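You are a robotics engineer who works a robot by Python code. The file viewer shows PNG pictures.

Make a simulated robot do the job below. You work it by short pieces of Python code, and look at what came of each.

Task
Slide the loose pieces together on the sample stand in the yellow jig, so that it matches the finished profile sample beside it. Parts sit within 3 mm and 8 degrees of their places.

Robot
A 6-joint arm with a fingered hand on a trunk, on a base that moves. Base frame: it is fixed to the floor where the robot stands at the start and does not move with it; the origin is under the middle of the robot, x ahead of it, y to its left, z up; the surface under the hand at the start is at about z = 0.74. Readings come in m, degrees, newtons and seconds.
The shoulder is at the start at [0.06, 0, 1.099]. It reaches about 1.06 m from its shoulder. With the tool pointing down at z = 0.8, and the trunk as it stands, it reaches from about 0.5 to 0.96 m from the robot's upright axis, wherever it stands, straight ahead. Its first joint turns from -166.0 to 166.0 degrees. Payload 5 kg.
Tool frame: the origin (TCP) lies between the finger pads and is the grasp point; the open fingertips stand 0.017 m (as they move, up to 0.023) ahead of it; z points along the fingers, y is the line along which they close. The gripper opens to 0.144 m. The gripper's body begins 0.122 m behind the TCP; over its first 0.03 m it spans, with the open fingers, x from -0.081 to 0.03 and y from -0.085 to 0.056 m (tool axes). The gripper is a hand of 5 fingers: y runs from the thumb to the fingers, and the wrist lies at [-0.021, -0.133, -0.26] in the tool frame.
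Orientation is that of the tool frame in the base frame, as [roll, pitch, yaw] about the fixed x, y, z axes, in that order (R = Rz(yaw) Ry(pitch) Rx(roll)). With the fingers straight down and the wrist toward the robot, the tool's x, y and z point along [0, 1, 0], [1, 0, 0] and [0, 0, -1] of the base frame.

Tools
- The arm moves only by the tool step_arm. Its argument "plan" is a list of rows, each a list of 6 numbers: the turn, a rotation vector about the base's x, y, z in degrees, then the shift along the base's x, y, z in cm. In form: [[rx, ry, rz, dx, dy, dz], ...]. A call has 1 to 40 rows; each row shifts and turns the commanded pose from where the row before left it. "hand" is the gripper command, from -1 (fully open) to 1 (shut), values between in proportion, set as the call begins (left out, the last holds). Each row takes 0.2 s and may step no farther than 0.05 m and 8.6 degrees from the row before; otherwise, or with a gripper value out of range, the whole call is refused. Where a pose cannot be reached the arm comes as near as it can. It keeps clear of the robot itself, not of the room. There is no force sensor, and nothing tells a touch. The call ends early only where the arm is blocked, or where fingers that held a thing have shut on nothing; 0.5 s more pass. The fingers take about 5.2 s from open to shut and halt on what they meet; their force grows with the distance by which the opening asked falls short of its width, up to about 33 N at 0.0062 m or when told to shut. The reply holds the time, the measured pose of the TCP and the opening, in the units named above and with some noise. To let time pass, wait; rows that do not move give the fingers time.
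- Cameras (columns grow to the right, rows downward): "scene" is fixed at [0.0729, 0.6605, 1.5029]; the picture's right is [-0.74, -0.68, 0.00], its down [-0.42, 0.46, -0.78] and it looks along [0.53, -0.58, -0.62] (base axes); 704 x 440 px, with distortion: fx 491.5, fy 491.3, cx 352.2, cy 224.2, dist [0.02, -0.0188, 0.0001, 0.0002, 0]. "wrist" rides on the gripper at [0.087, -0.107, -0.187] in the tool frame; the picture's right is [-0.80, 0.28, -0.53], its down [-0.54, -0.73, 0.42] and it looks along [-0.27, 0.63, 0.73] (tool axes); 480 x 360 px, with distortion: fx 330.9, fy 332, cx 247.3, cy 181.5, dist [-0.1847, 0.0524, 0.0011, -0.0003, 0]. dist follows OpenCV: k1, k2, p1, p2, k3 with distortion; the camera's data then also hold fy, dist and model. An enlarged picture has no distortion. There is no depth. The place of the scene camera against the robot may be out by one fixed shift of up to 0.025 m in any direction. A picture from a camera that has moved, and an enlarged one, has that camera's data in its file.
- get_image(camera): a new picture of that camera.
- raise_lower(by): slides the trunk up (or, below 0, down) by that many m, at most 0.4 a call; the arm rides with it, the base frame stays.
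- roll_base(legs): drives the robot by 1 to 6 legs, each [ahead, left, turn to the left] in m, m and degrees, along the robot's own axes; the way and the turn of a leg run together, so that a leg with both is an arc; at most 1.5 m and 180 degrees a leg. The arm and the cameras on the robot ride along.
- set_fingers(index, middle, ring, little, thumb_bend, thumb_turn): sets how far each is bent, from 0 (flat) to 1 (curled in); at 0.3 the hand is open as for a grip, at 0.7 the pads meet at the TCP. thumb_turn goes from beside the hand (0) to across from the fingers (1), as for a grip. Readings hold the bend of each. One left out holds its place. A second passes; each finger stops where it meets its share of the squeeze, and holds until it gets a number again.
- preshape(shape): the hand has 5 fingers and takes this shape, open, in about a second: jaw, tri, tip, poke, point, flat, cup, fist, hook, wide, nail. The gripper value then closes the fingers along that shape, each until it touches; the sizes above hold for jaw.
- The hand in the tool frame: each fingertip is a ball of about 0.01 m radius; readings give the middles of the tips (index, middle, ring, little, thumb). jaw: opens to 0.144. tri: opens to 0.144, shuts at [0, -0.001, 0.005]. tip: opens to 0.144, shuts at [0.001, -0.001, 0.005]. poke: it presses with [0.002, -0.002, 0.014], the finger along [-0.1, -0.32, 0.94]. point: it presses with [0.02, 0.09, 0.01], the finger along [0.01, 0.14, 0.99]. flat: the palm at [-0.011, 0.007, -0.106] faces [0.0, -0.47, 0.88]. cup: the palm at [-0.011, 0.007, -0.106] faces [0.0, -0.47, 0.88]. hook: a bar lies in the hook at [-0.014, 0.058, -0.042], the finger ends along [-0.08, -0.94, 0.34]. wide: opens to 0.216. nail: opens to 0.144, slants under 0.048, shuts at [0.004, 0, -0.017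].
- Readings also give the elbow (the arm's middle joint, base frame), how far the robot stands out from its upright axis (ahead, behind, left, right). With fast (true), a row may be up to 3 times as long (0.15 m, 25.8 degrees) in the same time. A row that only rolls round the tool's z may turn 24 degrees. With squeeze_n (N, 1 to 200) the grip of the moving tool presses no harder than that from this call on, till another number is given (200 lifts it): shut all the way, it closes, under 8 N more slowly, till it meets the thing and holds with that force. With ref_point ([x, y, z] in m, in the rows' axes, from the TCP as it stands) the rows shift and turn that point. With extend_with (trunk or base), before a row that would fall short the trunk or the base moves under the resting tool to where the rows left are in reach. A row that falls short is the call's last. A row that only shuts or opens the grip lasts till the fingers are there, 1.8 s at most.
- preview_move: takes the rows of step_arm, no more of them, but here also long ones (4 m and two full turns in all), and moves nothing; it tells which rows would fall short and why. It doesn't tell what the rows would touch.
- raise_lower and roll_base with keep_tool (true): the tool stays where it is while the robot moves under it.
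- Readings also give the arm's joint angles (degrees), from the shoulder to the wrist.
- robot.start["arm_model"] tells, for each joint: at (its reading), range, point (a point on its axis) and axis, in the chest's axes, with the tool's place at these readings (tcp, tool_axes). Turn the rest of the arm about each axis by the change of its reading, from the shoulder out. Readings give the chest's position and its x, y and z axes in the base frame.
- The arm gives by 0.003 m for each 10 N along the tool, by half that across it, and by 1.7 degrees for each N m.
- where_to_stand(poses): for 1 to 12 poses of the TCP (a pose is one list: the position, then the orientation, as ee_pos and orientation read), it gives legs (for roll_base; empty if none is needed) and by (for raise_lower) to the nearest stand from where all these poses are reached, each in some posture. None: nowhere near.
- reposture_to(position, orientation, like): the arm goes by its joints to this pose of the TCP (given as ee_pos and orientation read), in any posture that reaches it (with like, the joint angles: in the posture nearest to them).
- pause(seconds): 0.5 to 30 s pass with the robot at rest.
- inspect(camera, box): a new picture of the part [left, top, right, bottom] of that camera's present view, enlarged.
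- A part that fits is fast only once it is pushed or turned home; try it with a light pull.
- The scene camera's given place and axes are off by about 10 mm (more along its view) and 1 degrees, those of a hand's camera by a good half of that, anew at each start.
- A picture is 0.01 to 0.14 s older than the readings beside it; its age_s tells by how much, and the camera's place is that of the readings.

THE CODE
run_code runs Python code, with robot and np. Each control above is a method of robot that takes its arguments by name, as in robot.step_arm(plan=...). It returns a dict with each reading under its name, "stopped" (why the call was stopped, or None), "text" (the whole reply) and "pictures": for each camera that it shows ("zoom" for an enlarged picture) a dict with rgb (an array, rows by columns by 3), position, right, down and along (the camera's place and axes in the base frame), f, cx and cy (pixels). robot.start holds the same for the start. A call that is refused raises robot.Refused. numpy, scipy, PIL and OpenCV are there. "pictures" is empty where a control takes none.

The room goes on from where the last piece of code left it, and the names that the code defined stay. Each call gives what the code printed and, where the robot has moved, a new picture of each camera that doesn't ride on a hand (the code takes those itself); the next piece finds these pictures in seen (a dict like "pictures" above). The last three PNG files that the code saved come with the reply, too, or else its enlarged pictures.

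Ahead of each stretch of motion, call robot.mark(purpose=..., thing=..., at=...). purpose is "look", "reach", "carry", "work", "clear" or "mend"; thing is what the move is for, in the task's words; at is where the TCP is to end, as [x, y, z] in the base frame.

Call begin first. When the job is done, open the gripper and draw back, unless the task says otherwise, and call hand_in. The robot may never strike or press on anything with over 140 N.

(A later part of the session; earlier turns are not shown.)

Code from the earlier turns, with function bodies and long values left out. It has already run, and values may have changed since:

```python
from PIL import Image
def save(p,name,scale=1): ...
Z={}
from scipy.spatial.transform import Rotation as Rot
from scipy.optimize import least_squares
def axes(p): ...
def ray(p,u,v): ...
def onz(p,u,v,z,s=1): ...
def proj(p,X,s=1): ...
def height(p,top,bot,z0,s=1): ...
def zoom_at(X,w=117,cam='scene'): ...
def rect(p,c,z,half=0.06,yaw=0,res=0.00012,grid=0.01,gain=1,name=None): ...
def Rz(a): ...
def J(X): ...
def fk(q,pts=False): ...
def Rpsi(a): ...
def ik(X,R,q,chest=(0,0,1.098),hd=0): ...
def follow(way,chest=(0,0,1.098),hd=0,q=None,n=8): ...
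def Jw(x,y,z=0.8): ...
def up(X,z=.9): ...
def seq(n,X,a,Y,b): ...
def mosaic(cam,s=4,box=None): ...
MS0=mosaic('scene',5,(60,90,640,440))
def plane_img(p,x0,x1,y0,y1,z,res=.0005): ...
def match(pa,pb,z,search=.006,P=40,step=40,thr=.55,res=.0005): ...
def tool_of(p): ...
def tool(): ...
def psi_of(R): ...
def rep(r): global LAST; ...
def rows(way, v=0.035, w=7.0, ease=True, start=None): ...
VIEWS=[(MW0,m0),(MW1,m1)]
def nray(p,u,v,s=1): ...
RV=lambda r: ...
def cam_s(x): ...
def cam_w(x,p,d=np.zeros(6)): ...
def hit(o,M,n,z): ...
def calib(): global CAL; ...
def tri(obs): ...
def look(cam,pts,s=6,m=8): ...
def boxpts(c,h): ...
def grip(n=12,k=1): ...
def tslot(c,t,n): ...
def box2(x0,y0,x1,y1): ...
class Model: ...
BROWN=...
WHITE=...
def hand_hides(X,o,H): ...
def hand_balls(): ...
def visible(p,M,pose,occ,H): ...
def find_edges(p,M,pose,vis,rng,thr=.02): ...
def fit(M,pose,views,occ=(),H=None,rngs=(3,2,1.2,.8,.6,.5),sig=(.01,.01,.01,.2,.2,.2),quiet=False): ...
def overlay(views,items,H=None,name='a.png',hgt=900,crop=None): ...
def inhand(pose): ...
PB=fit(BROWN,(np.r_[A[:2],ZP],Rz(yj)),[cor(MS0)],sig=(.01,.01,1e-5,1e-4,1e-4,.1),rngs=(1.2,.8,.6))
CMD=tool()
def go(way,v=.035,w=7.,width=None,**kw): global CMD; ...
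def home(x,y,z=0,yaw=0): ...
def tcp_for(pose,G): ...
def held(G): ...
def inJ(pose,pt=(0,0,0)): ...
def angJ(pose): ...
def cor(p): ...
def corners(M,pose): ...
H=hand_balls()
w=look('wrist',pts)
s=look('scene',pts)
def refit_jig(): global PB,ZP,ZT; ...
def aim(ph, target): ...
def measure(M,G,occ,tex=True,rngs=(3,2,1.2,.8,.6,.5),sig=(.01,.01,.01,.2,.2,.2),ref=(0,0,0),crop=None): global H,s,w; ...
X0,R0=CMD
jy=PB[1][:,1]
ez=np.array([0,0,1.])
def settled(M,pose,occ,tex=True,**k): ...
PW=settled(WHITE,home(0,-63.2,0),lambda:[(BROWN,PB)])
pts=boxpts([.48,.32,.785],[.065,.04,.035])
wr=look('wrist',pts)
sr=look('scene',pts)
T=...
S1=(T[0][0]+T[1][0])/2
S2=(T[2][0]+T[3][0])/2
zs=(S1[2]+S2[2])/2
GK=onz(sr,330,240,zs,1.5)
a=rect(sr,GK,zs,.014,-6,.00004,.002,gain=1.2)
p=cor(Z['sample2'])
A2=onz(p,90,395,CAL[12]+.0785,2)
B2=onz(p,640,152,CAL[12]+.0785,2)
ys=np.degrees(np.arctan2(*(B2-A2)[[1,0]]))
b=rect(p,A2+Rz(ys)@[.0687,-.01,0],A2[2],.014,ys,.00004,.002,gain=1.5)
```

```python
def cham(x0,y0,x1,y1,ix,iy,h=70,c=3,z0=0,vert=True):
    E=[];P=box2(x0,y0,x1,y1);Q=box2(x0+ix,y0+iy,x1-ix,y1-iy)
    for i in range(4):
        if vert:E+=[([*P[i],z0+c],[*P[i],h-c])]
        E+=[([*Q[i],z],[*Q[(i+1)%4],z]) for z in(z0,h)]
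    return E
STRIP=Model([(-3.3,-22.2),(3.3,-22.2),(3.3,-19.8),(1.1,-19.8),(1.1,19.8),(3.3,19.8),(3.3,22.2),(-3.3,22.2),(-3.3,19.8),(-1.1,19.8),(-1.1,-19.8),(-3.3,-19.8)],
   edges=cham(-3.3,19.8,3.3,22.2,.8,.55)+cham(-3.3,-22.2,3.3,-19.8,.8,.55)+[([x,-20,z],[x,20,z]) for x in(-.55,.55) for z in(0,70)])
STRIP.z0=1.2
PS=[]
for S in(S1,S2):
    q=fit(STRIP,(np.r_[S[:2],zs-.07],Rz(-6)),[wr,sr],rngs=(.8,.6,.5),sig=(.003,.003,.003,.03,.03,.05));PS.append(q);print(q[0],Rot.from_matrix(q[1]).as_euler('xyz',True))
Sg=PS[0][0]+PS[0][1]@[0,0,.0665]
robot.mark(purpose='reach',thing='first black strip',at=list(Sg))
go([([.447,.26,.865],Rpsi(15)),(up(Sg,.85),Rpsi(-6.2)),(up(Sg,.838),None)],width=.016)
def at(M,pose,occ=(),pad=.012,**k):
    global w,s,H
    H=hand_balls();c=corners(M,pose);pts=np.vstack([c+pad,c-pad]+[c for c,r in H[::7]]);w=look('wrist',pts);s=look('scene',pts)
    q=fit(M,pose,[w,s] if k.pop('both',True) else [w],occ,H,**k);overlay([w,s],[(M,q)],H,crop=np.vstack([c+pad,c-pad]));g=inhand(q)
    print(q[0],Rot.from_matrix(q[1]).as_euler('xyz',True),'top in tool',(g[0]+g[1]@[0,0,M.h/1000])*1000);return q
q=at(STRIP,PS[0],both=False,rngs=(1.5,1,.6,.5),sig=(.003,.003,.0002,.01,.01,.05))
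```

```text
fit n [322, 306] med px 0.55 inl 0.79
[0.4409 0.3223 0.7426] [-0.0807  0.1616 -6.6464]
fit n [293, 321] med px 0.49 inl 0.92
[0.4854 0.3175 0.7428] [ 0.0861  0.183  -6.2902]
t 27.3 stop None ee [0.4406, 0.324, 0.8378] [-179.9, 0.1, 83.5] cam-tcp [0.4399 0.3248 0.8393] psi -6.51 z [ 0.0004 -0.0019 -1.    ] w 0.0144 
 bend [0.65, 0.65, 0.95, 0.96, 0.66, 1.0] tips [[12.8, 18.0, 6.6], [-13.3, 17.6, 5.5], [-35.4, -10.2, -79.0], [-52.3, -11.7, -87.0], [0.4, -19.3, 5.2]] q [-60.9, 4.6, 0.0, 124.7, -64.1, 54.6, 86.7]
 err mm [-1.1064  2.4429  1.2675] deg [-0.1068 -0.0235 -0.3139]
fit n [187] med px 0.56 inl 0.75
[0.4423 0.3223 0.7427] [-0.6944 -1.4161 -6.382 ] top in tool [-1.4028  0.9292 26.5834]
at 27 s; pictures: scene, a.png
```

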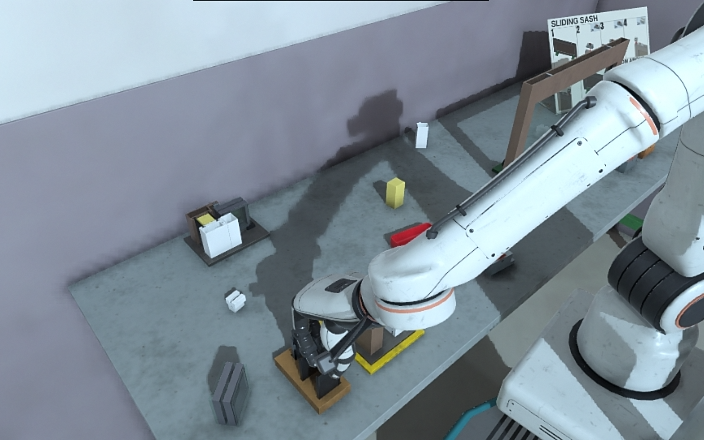

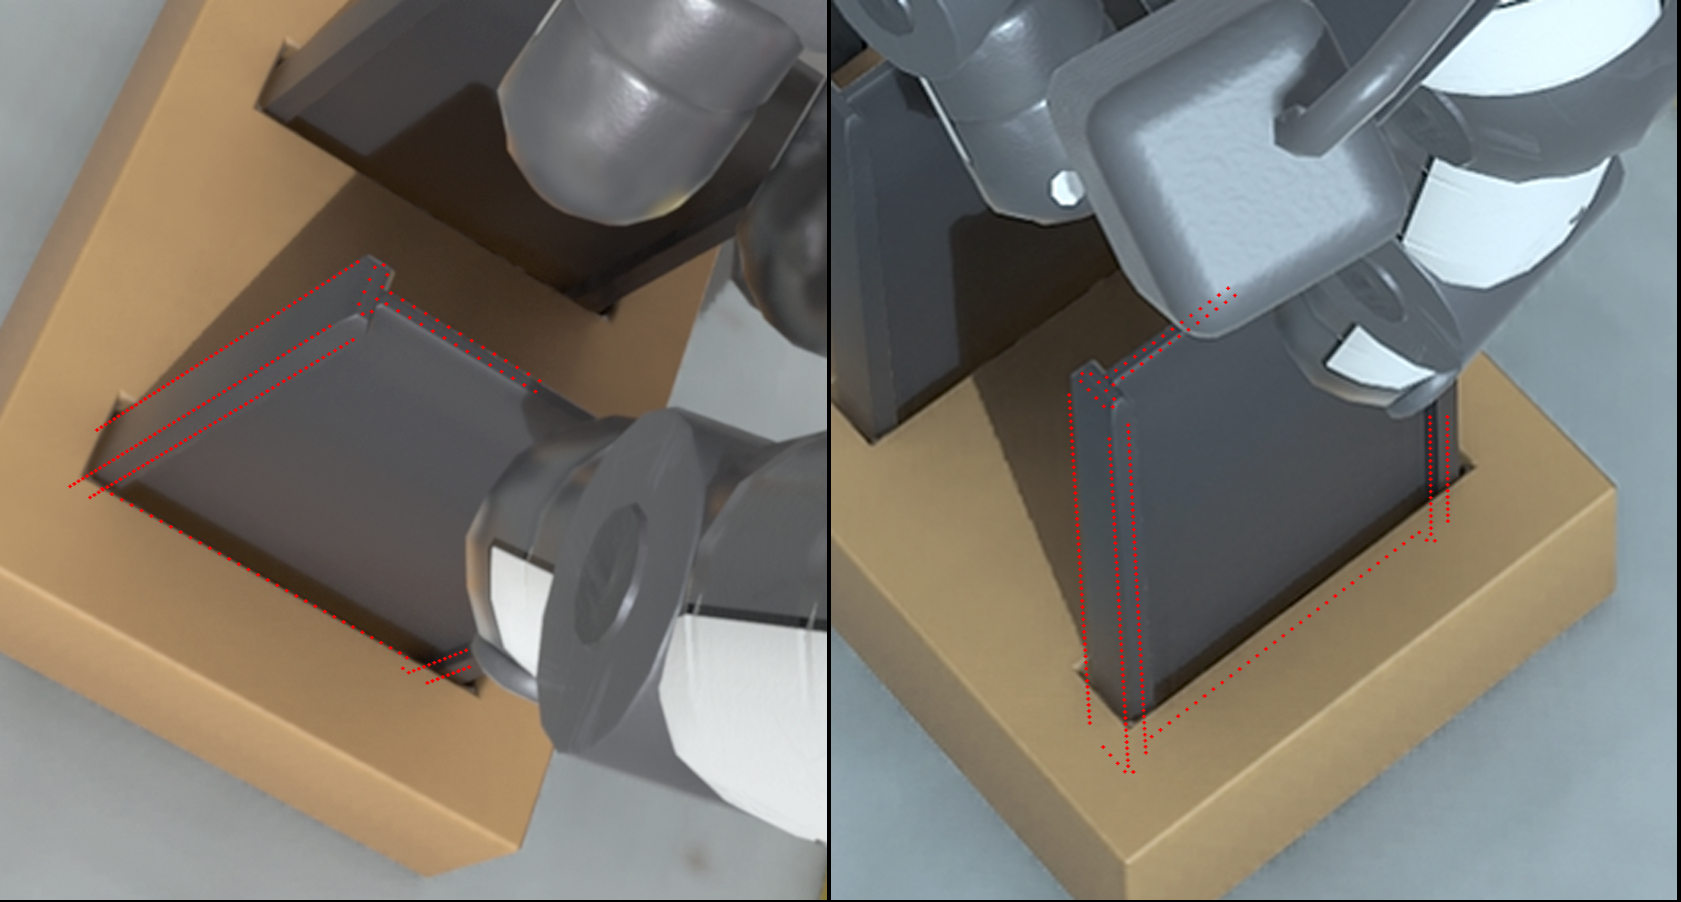

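```python
import io,contextlib
def addview():
    mw=mosaic('wrist',3);m=match(MS0,mw,.74,.02)
    if m is not None and len(m[0])>25:
        VIEWS.append((mw,m))
        with contextlib.redirect_stdout(io.StringIO()):calib()
        refit_jig();print('view corr',CAL[-6:]*1000,'cal',CAL[:13]*1000)
PWJ=(PB[1].T@(PW[0]-PB[0]),PB[1].T@PW[1])
def fromJ(q):return PB[0]+PB[1]@q[0],PB[1]@q[1]
def toJ(q):return PB[1].T@(q[0]-PB[0]),PB[1].T@q[1]
addview()
RACK=Model(box2(-70,-35,70,35),h=19.5);PR=(np.r_[S2[:2],CAL[12]],Rz(-6.2))
wr=cor(wr);sr=cor(sr)
PS=[fit(STRIP,q,[wr,sr],[(RACK,PR)],rngs=(1.2,.8,.6,.5),sig=(.003,.003,.003,.03,.03,.05)) for q in PS]
print([q[0] for q in PS])
q=at(STRIP,PS[0],[(RACK,PR)],both=False,rngs=(1,.6,.5),sig=(.003,.003,.0001,.001,.001,.02))
```

```text
matches 177 inliers 170 rms mm 0.22 mean shift [  3.4114 -12.416 ]
view corr [ 0.3565 -0.4521 -0.6333 -0.5656  1.216  -0.6792] cal [ 28.9409 -17.7141 -16.3833  10.2018  -7.2017   2.4897   2.5285  -7.0626  -3.0927   0.7536   3.2034  -0.1609 738.7436]
fit n [301, 290] med px 0.53 inl 0.79
fit n [278, 297] med px 0.49 inl 0.89
[array([0.4408, 0.3231, 0.7423]), array([0.4854, 0.3183, 0.7425])]
fit n [137] med px 0.54 inl 0.72
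[0.4409 0.3234 0.7423] [-0.0049  0.1236 -5.9263] top in tool [-1.318   1.2083 26.9697]
at 27 s; pictures: a.png
```

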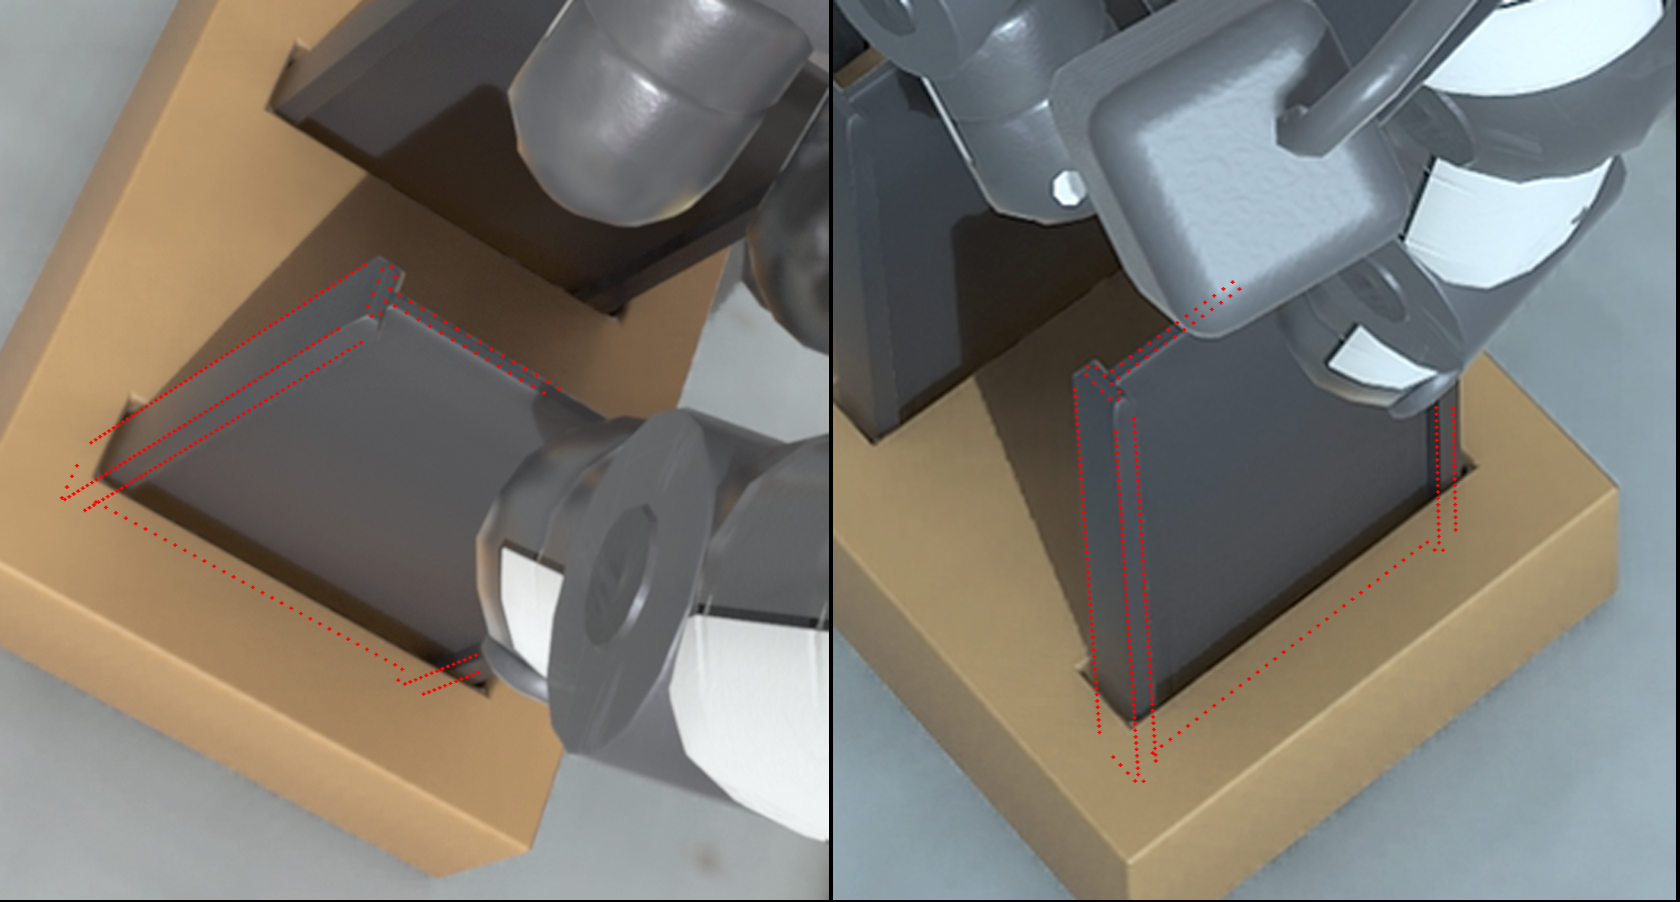

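```python
def addview():
    global CAL
    mw=mosaic('wrist',3);m=match(MS0,mw,.74,.02)
    if m is not None and len(m[0])>20:
        os,Ms=cam_s(CAL);P=hit(os,Ms,m[0],CAL[12])
        s_=least_squares(lambda d:np.r_[d[:3]/.0004,d[3:]/.001,(P-hit(*cam_w(CAL,mw,d),m[1],CAL[12]))[:,:2].ravel()/.0005],np.zeros(6),x_scale=.001,loss='soft_l1')
        VIEWS.append(({k:v for k,v in mw.items() if k!='rgb'},m));CAL=np.r_[CAL,s_.x];print('view corr',s_.x*1000)
def mkstrip(a,y0,y1,ix,iy,t=1.1,tt=.55,c=3):
    M=Model([(-a,-y1),(a,-y1),(a,-y0),(t,-y0),(t,y0),(a,y0),(a,y1),(-a,y1),(-a,y0),(-t,y0),(-t,-y0),(-a,-y0)],
      edges=cham(-a,y0,a,y1,ix,iy,c=c)+cham(-a,-y1,a,-y0,ix,iy,c=c)+[([x,-19.5,z],[x,19.5,z]) for x in(-tt,tt) for z in(0,70)]);M.z0=1.2;return M
top=PS[0][0]+[0,0,.07]
ims=[rect(p,top+Rz(-6.3)@[0,dy,0],top[2],.009,-6.3,.000036,.001,gain=2) for dy in(.021,-.021) for p in(wr,sr,w)]
Image.fromarray(np.vstack([np.hstack(ims[:3]),np.hstack(ims[3:])])).save('a.png')
```

```text
at 27 s; pictures: a.png
```

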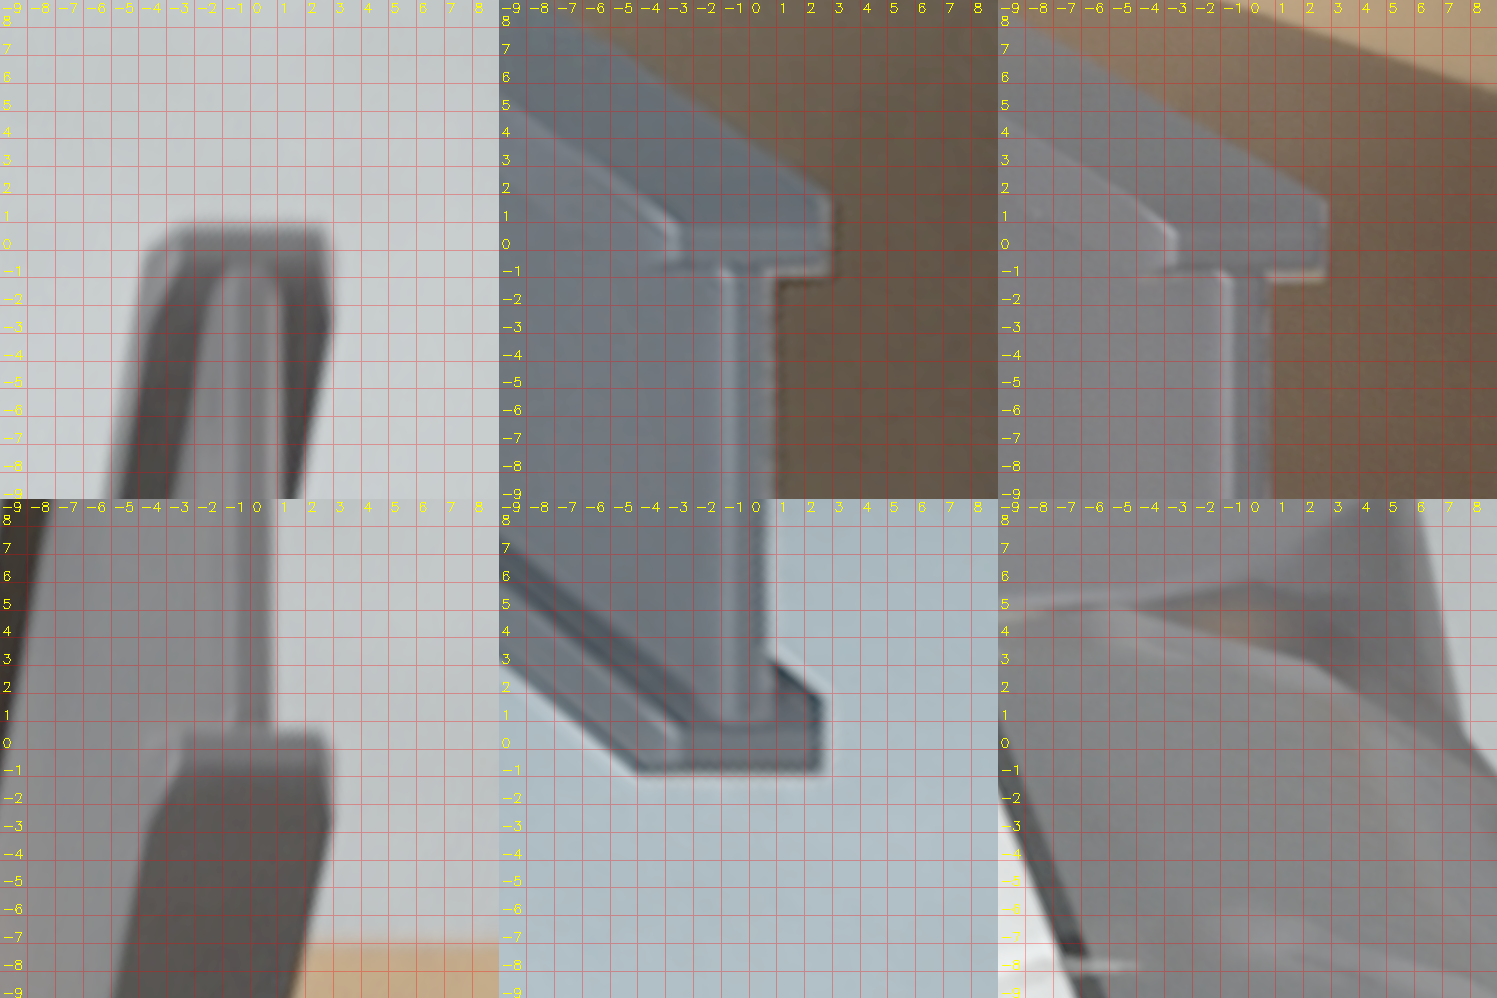

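```python
STRIP=mkstrip(3.5,19.65,22.35,.9,.65,1.3,.6,1.4)
def tool_raw():return tool_of(robot.get_image(camera='wrist')['pictures']['wrist'])
def tool():
    p=robot.get_image(camera='wrist')['pictures']['wrist'];X,R=tool_of(p)
    for i,(v,m) in enumerate(VIEWS):
        if np.allclose(v['position'],p['position'],atol=1e-6) and np.allclose(v['along'],p['along'],atol=1e-6):
            d=CAL[13+6*i:19+6*i];return X+d[:3],RV(d[3:])@R
    return X,R
q=at(STRIP,PS[0],[(RACK,PR)],both=False,rngs=(.8,.6,.5),sig=(.003,.003,.0001,.001,.001,.02))
def aimtool(X,R):
    x,r=tool();return CMD[0]+np.array(X)-x,R@r.T@CMD[1]
Rg=Rpsi(-6.4);Xg=PS[0][0]+[0,0,.07]-Rg@[0,-.0015,-.003]
go([aimtool(up(Xg,.828),Rg),aimtool(Xg,Rg)],v=.012)
q=at(STRIP,PS[0],[(RACK,PR)],both=False,rngs=(1.2,.8,.6,.5),sig=(.003,.003,.0001,.001,.001,.02))
```

```text
fit n [160] med px 0.47 inl 0.76
[0.4407 0.3231 0.7423] [-0.0385  0.1422 -6.6994] top in tool [-1.1689  0.7088 26.3335]
t 28.5 stop None ee [0.4419, 0.3232, 0.8092] [180.0, 0.2, 83.6] cam-tcp [0.4416 0.3231 0.8077] psi -6.37 z [ 0.0019 -0.0039 -1.    ] w 0.0139 
 bend [0.65, 0.66, 0.95, 0.96, 0.66, 1.0] tips [[12.8, 18.0, 6.6], [-13.3, 17.6, 5.5], [-35.4, -10.2, -79.0], [-52.3, -11.7, -87.0], [0.4, -19.3, 5.2]] q [-60.5, 7.5, 0.0, 126.2, -66.6, 51.1, 92.3]
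 err mm [-1.4847  2.1639 -0.9412] deg [-0.3616 -0.0619 -0.326 ]
fit n [148] med px 0.54 inl 0.74
[0.4404 0.3237 0.7423] [-0.036   0.1418 -6.6388] top in tool [ 0.4533 -1.0437 -4.593 ]
at 29 s; pictures: scene, a.png
```

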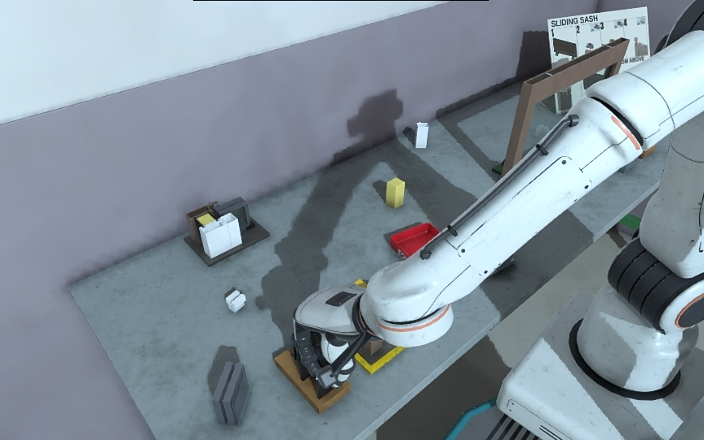

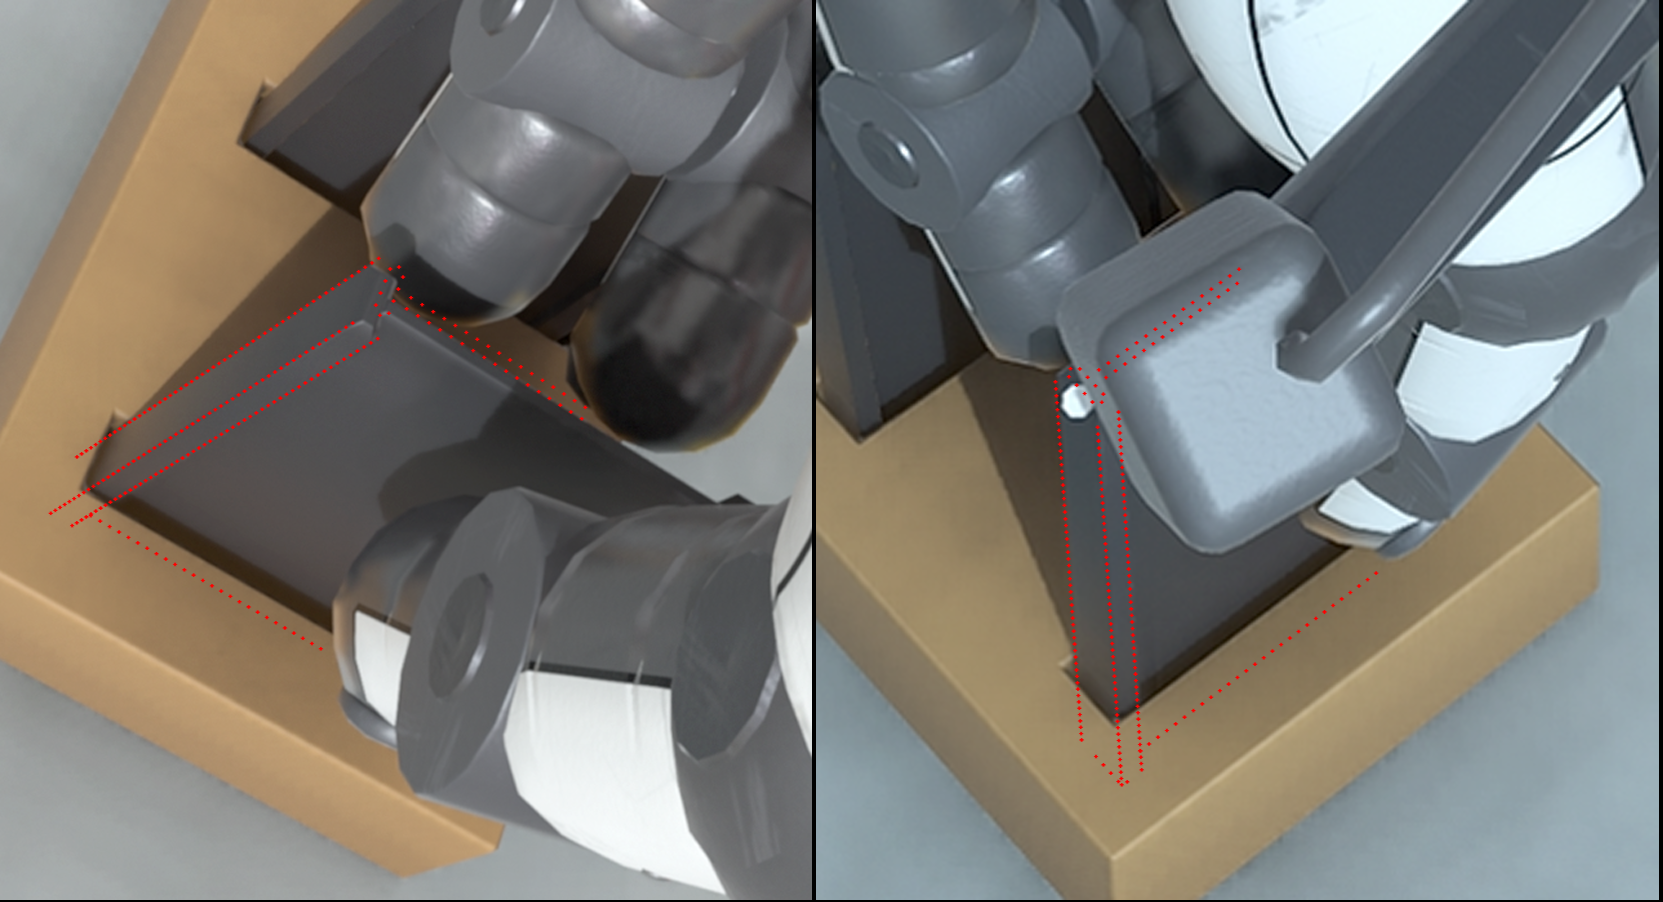

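```python
def addview():
    global CAL
    mw=mosaic('wrist',3);m=match(MS0,mw,.74,.02)
    if m is not None and len(m[0])>20:
        os,Ms=cam_s(CAL);P=hit(os,Ms,m[0],CAL[12])
        s_=least_squares(lambda d:np.r_[d[:3]/.0008,d[3:]/.002,(P-hit(*cam_w(CAL,mw,d),m[1],CAL[12]))[:,:2].ravel()/.0004],np.zeros(6),x_scale=.001,loss='soft_l1')
        VIEWS.append(({k:v for k,v in mw.items() if k!='rgb'},m));CAL=np.r_[CAL,s_.x];print('view corr',s_.x*1000)
grip(10);addview()
q=at(STRIP,PS[0],[(RACK,PR)],both=False,rngs=(2,1.2,.8,.6,.5),sig=(.003,.003,.0003,.05,.05,.05));print(inhand(q))
```

```text
t 30.0 stop None ee [0.4433, 0.3235, 0.8091] [-179.8, -0.1, 83.5] cam-tcp [0.4433 0.3222 0.8084] psi -6.50 z [-0.0042  0.0033 -1.    ] w 0.0 
 bend [0.7, 0.7, 0.99, 1.0, 0.7, 1.0] tips [[13.0, 7.9, 6.3], [-12.9, 8.6, 5.2], [-35.1, -9.5, -87.2], [-51.1, -9.3, -95.3], [0.2, -10.6, 4.3]] q [-60.2, 7.5, 0.0, 126.2, -66.1, 50.5, 92.3]
matches 153 inliers 148 rms mm 0.24 mean shift [  3.7007 -12.724 ]
view corr [-0.7976  0.2321 -0.2557 -0.2282  0.3715  0.7388]
fit n [143] med px 0.41 inl 0.78
[0.4387 0.3235 0.7425] [ 0.6743  3.5267 -4.6398] top in tool [-0.1425  0.3714 -4.1781]
(array([ 0.0004, -0.0036,  0.0657]), array([[ 0.0315,  0.9995, -0.0072],
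       [ 0.9979, -0.031 ,  0.057 ],
       [ 0.0567, -0.009 , -0.9984]]))
at 30 s; pictures: scene, a.png
```

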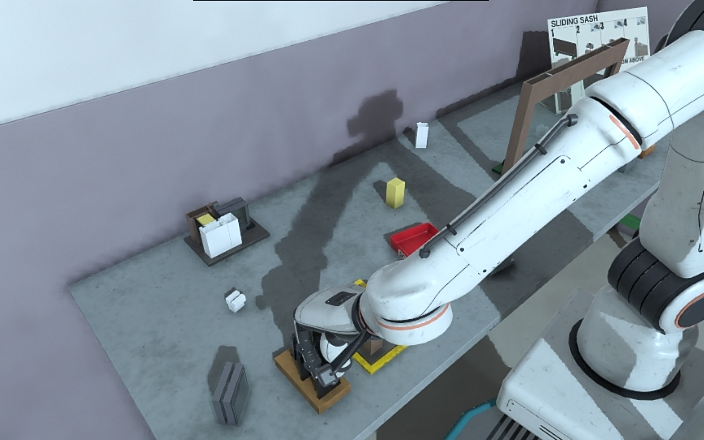

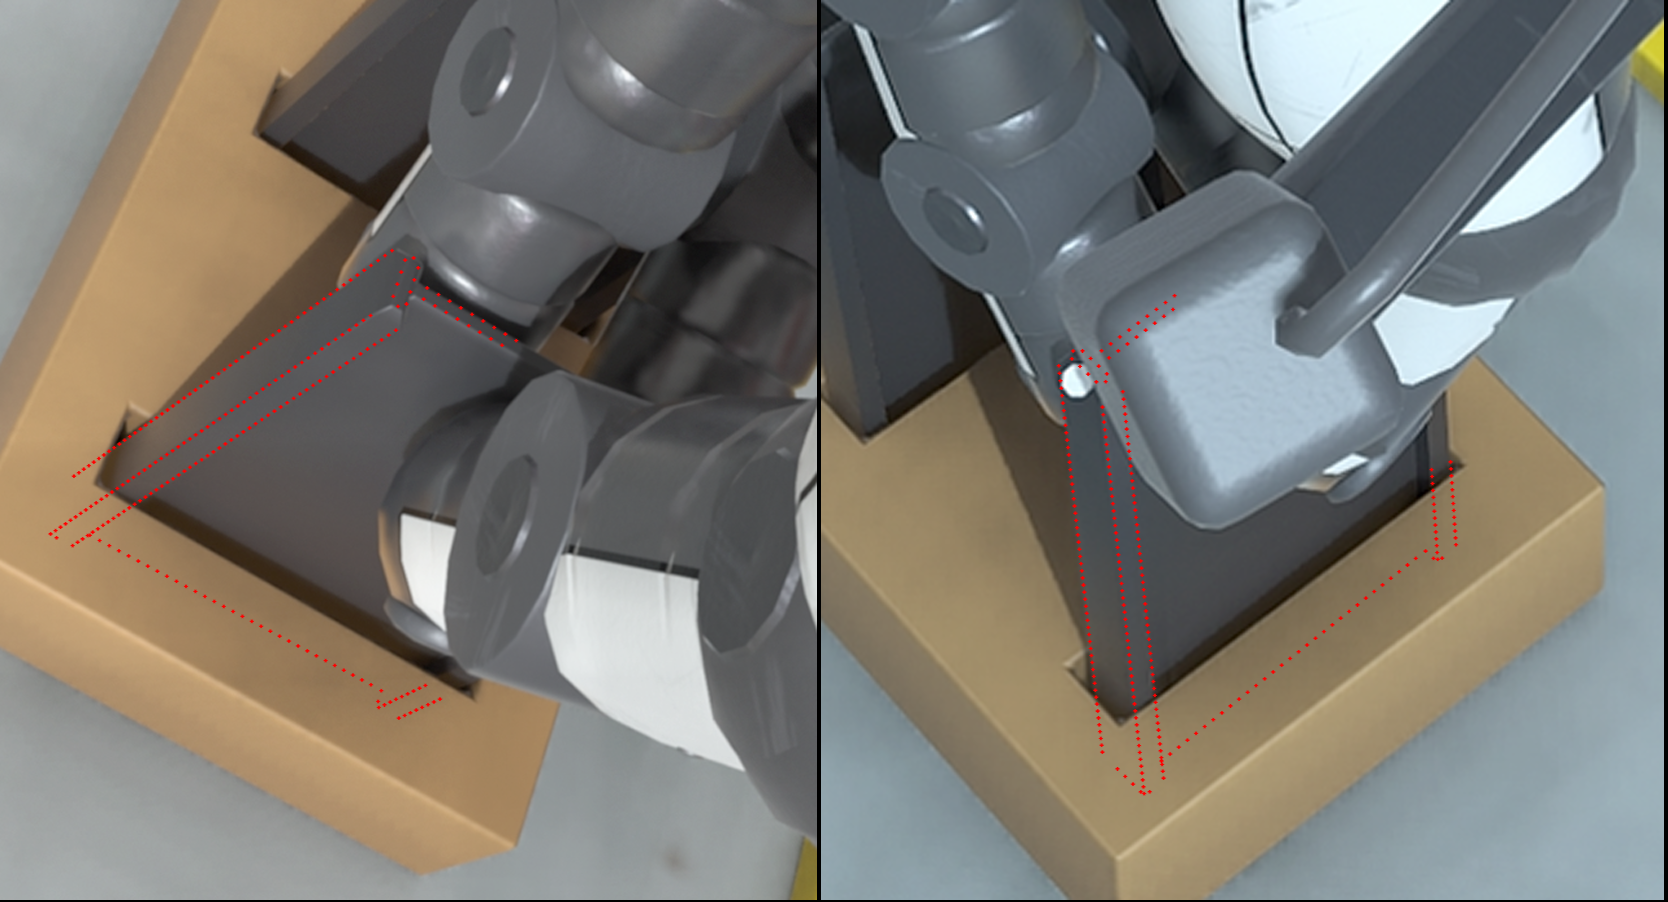

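```python
def measure(M,G,occ,tex=True,rngs=(3,2,1.2,.8,.6,.5),sig=(.01,.01,.01,.2,.2,.2),ref=(0,0,0),crop=None):
    global w,s,H
    if tex:addview()
    H=hand_balls();ph=held(G);pts=np.vstack([corners(M,ph)]+[corners(m,q) for m,q in occ])
    w=look('wrist',pts);s=look('scene',pts)
    ph=fit(M,ph,[w,s],occ,H,rngs=rngs,sig=sig)
    for p in(w,s):
        pb2=fit(BROWN,PB,[p],[(M,ph)]+list(occ[1:]),H,rngs=(1.2,.8,.6),sig=(.01,.01,1e-5,1e-4,1e-4,1e-4),quiet=True);print('brown check',inJ(pb2))
    print('part',inJ(ph,ref),angJ(ph));overlay([w,s],[(M,ph)]+list(occ),H,crop=crop);return ph
PW=fromJ(PWJ);OCC=[(BROWN,PB),(WHITE,PW)]
G=inhand(q);X0,R0=CMD
def slot_target(x,z):
    a=inJ(PB,(x,-24.7,0));b=inJ(PW,(x,-4,0));m=(a+b)/2;return home(m[0],m[1],z,np.degrees(np.arctan2(b[0]-a[0],a[1]-b[1])))
Xh,Rh=aim(q,slot_target(8.7,79))
robot.mark(purpose='carry',thing='first black strip',at=list(aim(q,slot_target(8.7,22))[0]))
go([(X0+q[1][:,2]*.025,None)],v=.012)
go([(up(X0,.905),None),(up(Xh,.905),Rh),(Xh,None)],v=.03)
ph=measure(STRIP,G,OCC)
```

```text
t 31.5 stop None ee [0.444, 0.3227, 0.8317] [-179.6, -0.1, 83.6] cam-tcp [0.4452 0.3204 0.8335] psi -6.36 z [-0.0029  0.0018 -1.    ] w 0.0 
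 bend [0.7, 0.7, 1.0, 1.0, 0.7, 1.0] tips [[12.5, 7.6, 6.1], [-12.3, 8.5, 4.9], [-35.9, -7.0, -92.8], [-51.6, -7.7, -100.3], [0.2, -10.6, 4.3]] q [-60.0, 4.9, 0.0, 125.1, -63.9, 53.1, 87.2]
 err mm [ 0.6341 -0.1163 -0.1217] deg [-0.0338  0.2146 -0.3086]
t 34.1 stop None ee [0.4436, 0.1719, 0.8934] [176.9, 0.6, 82.5] cam-tcp [0.4422 0.1715 0.893 ] psi -7.42 z [ 0.0554 -0.0187 -0.9983] w 0.0 
 bend [0.7, 0.7, 1.0, 1.0, 0.7, 1.0] tips [[12.5, 7.6, 6.1], [-12.3, 8.5, 4.9], [-35.9, -7.0, -92.8], [-51.6, -7.7, -100.3], [0.2, -10.6, 4.3]] q [-48.6, -20.5, 0.0, 141.5, -62.9, 53.6, 72.7]
 err mm [-0.4342  0.5406  0.2344] deg [-0.1658  0.3076 -0.2312]
matches 277 inliers 249 rms mm 0.21 mean shift [ 2.7914 -9.0933]
view corr [ 0.1962  0.5231  0.2844 -1.1786  2.0635 -1.8259]
fit n [216, 237] med px 0.36 inl 0.95
brown check [-0.2023 -0.0721  0.0066]
brown check [-0.1087  0.0396  0.0007]
part [  9.6474 -48.1147  80.0772] [-1.5038  0.1341  0.4431]
at 34 s; pictures: scene, a.png
```

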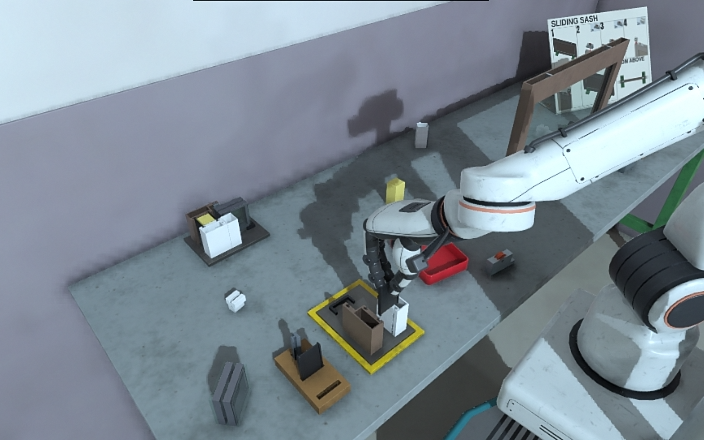

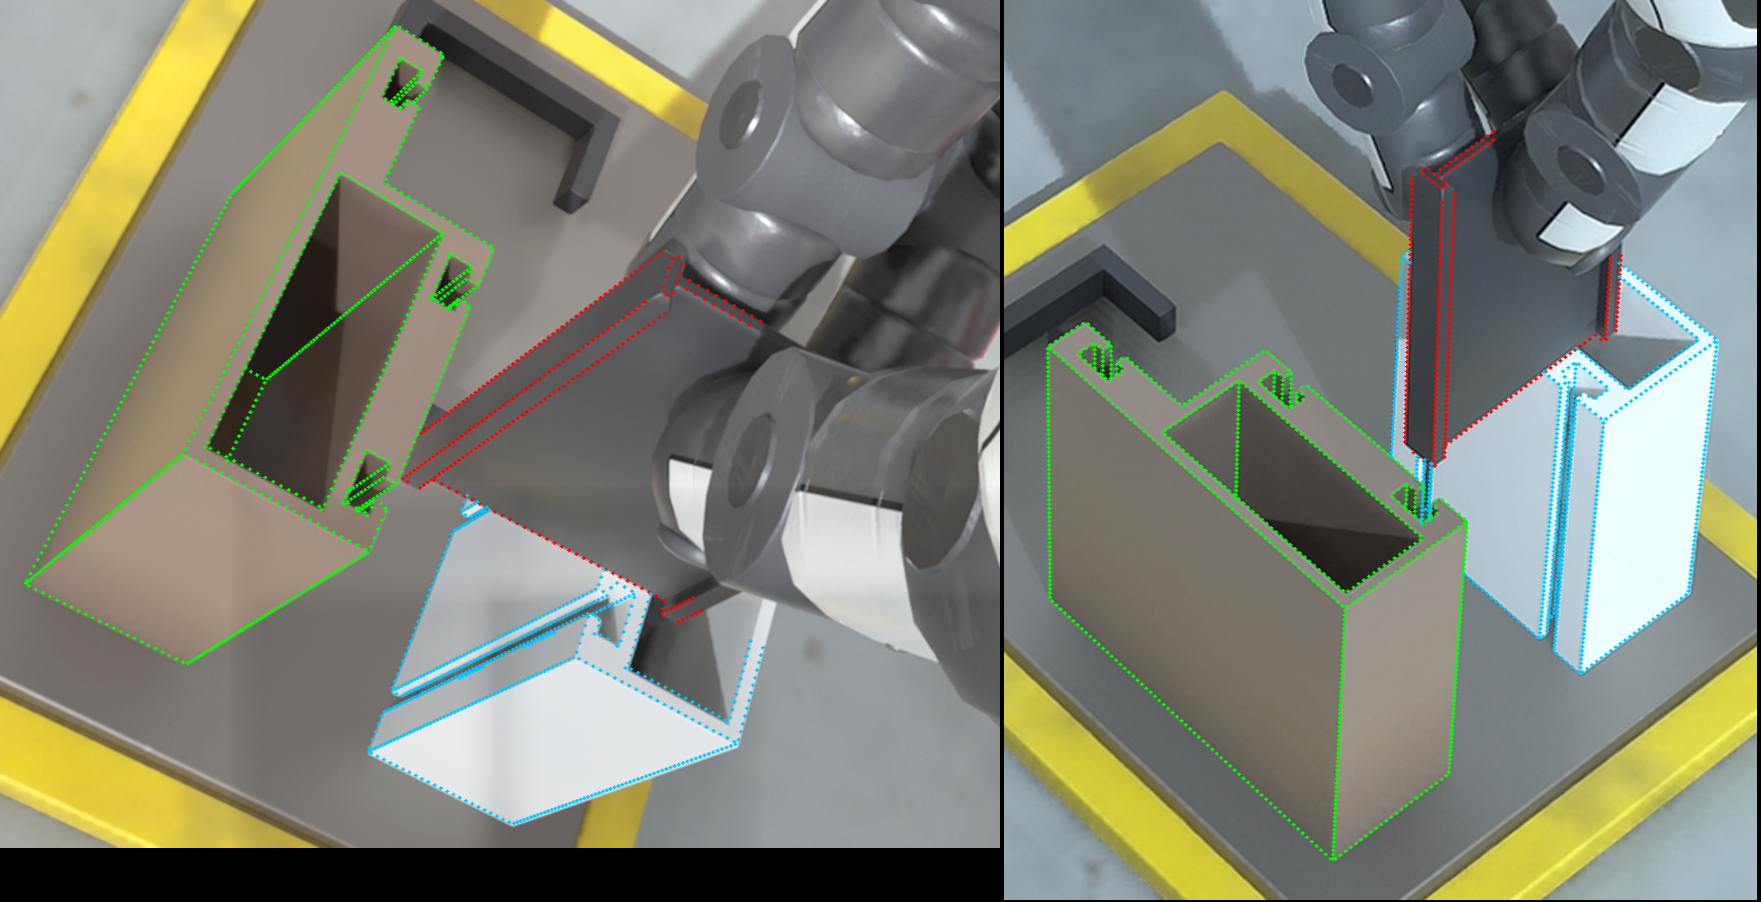

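```python
G=inhand(ph);print(inJ(slot_target(8.7,72)),angJ(slot_target(8.7,72)))
go([aim(ph,slot_target(8.7,72.3))],v=.004)
ph=measure(STRIP,G,OCC,rngs=(1.5,1,.8,.6,.5),crop=np.array(boxpts(home(8.7,-46,78)[0],[.012,.026,.012])))
```

```text
[  8.8681 -45.6788  72.    ] [-0.     -0.      0.4592]
t 35.2 stop None ee [0.441, 0.1738, 0.8849] [176.6, -0.7, 82.4] cam-tcp [0.441  0.1735 0.884 ] psi -7.64 z [ 0.0638  0.0049 -0.998 ] w 0.0 
 bend [0.7, 0.7, 1.0, 1.0, 0.7, 1.0] tips [[12.5, 7.6, 6.1], [-12.3, 8.5, 4.9], [-35.9, -7.0, -92.8], [-51.6, -7.7, -100.3], [0.2, -10.6, 4.3]] q [-48.5, -20.8, 0.0, 143.2, -63.7, 51.1, 76.2]
 err mm [-0.8016  1.6878 -1.0478] deg [-0.2804  0.1226 -0.3788]
matches 274 inliers 260 rms mm 0.23 mean shift [ 2.1177 -7.1268]
view corr [-0.098  -0.2105  1.0948 -0.4471  1.0462 -0.3053]
fit n [219, 230] med px 0.38 inl 0.90
brown check [-0.2461 -0.1236  0.0055]
brown check [-0.11    0.0432  0.0006]
part [  8.5618 -45.5027  71.5904] [-0.0605 -0.2272  0.2774]
at 35 s; pictures: scene, a.png
```

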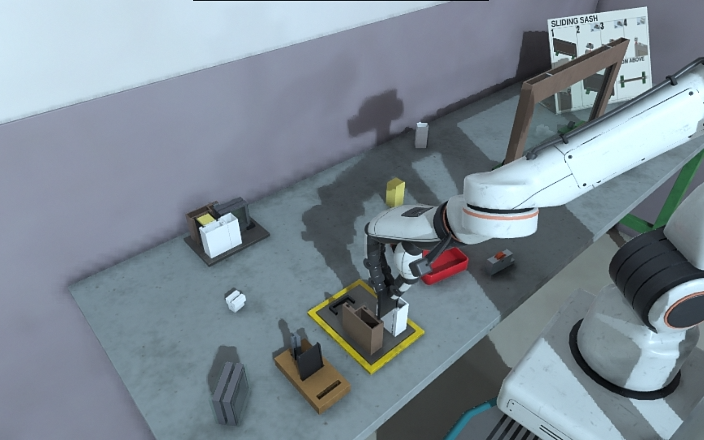

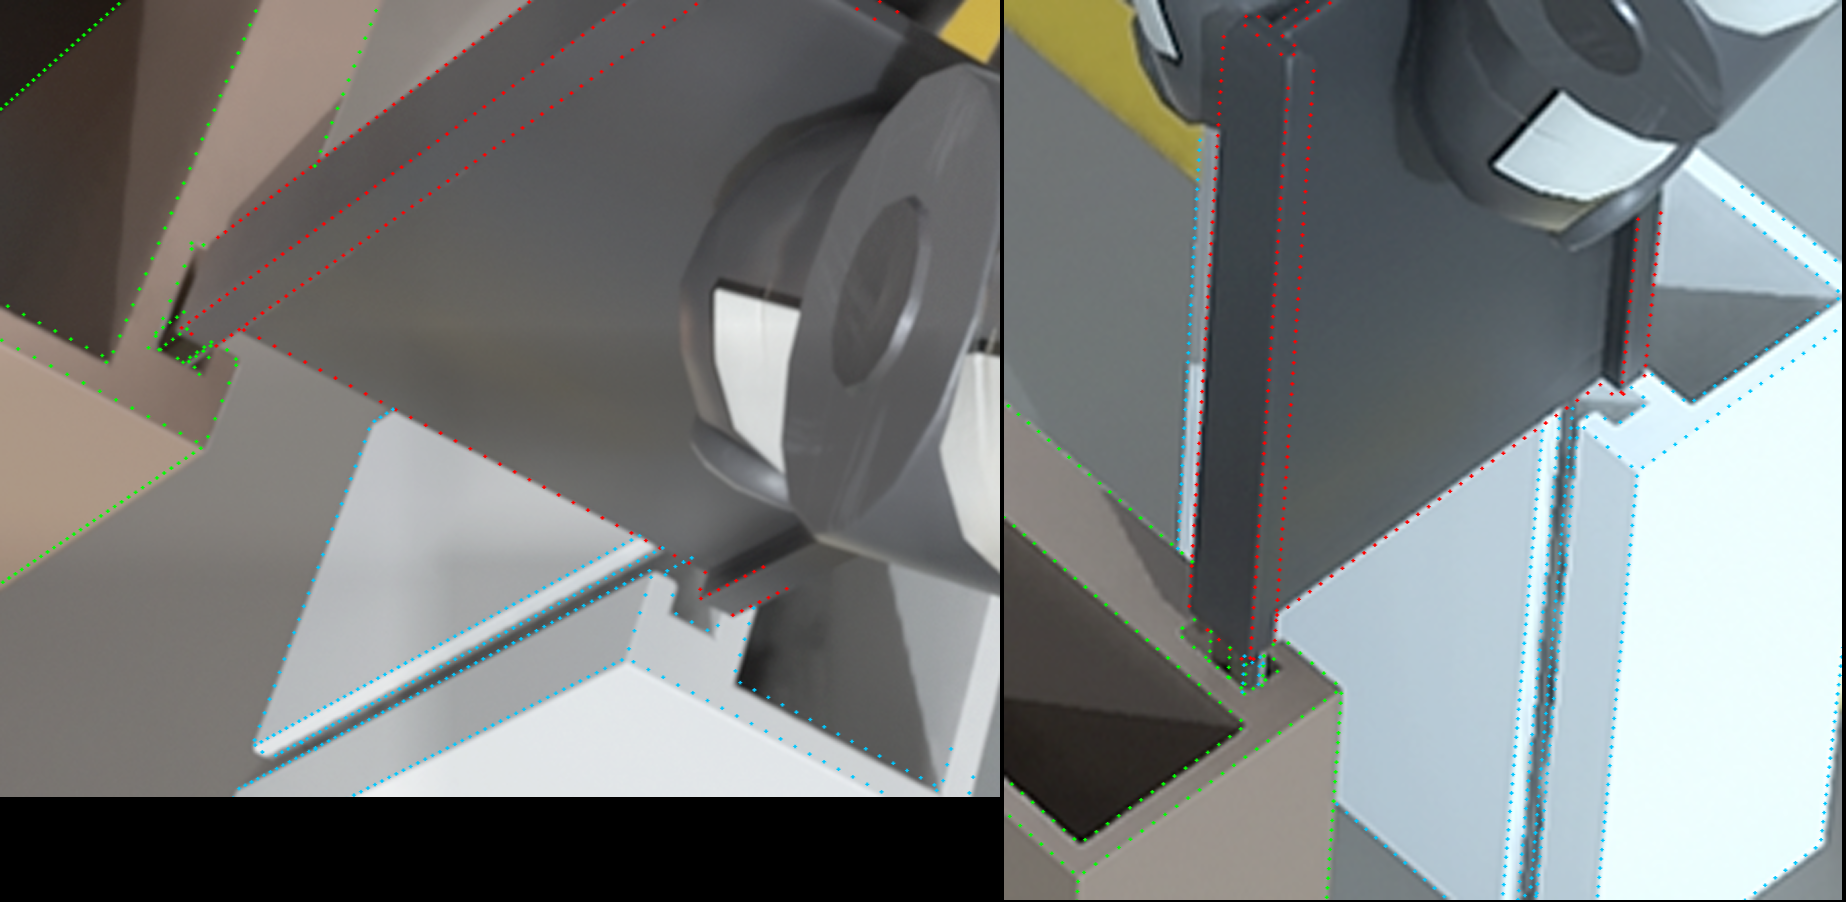

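```python
G=inhand(ph)
print(robot.preview_move(plan=rows([aim(ph,slot_target(8.7,22))],.005,start=CMD))['text'])
robot.mark(purpose='work',thing='first black strip',at=list(aim(ph,slot_target(8.7,24))[0]))
go([aim(ph,slot_target(8.7,70)),aim(ph,slot_target(8.7,60))],v=.003)
ph=measure(STRIP,G,OCC,rngs=(2,1.5,1,.8,.6,.5))
```

```text
every row is in reach
fingertips at the last pose, as now bent (base frame): [[0.452, 0.185, 0.83], [0.45, 0.161, 0.83], [0.426, 0.138, 0.927], [0.423, 0.122, 0.934], [0.433, 0.175, 0.831]]
t 36.7 stop None ee [0.4412, 0.1734, 0.8738] [176.9, -0.9, 82.5] cam-tcp [0.44   0.1723 0.8731] psi -7.61 z [ 0.0579  0.0076 -0.9983] w 0.0 
 bend [0.7, 0.7, 1.0, 1.0, 0.7, 1.0] tips [[12.5, 7.6, 6.1], [-12.3, 8.5, 4.9], [-35.9, -7.0, -92.8], [-51.6, -7.7, -100.3], [0.2, -10.6, 4.3]] q [-48.0, -19.8, 0.0, 144.1, -64.1, 49.2, 78.3]
 err mm [-2.3339  0.8653 -0.351 ] deg [-0.2126  0.2404 -0.517 ]
matches 266 inliers 254 rms mm 0.24 mean shift [ 1.1528 -8.1699]
view corr [ 0.9047  0.5431  0.8263  1.3416  1.4047 -1.035 ]
fit n [186, 192] med px 0.41 inl 0.92
brown check [-0.2467 -0.0871  0.0063]
brown check [-0.1003  0.0404  0.0007]
part [  8.8298 -45.7862  60.2821] [ 0.0449 -0.3964  0.2258]
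at 37 s; pictures: scene, a.png
```

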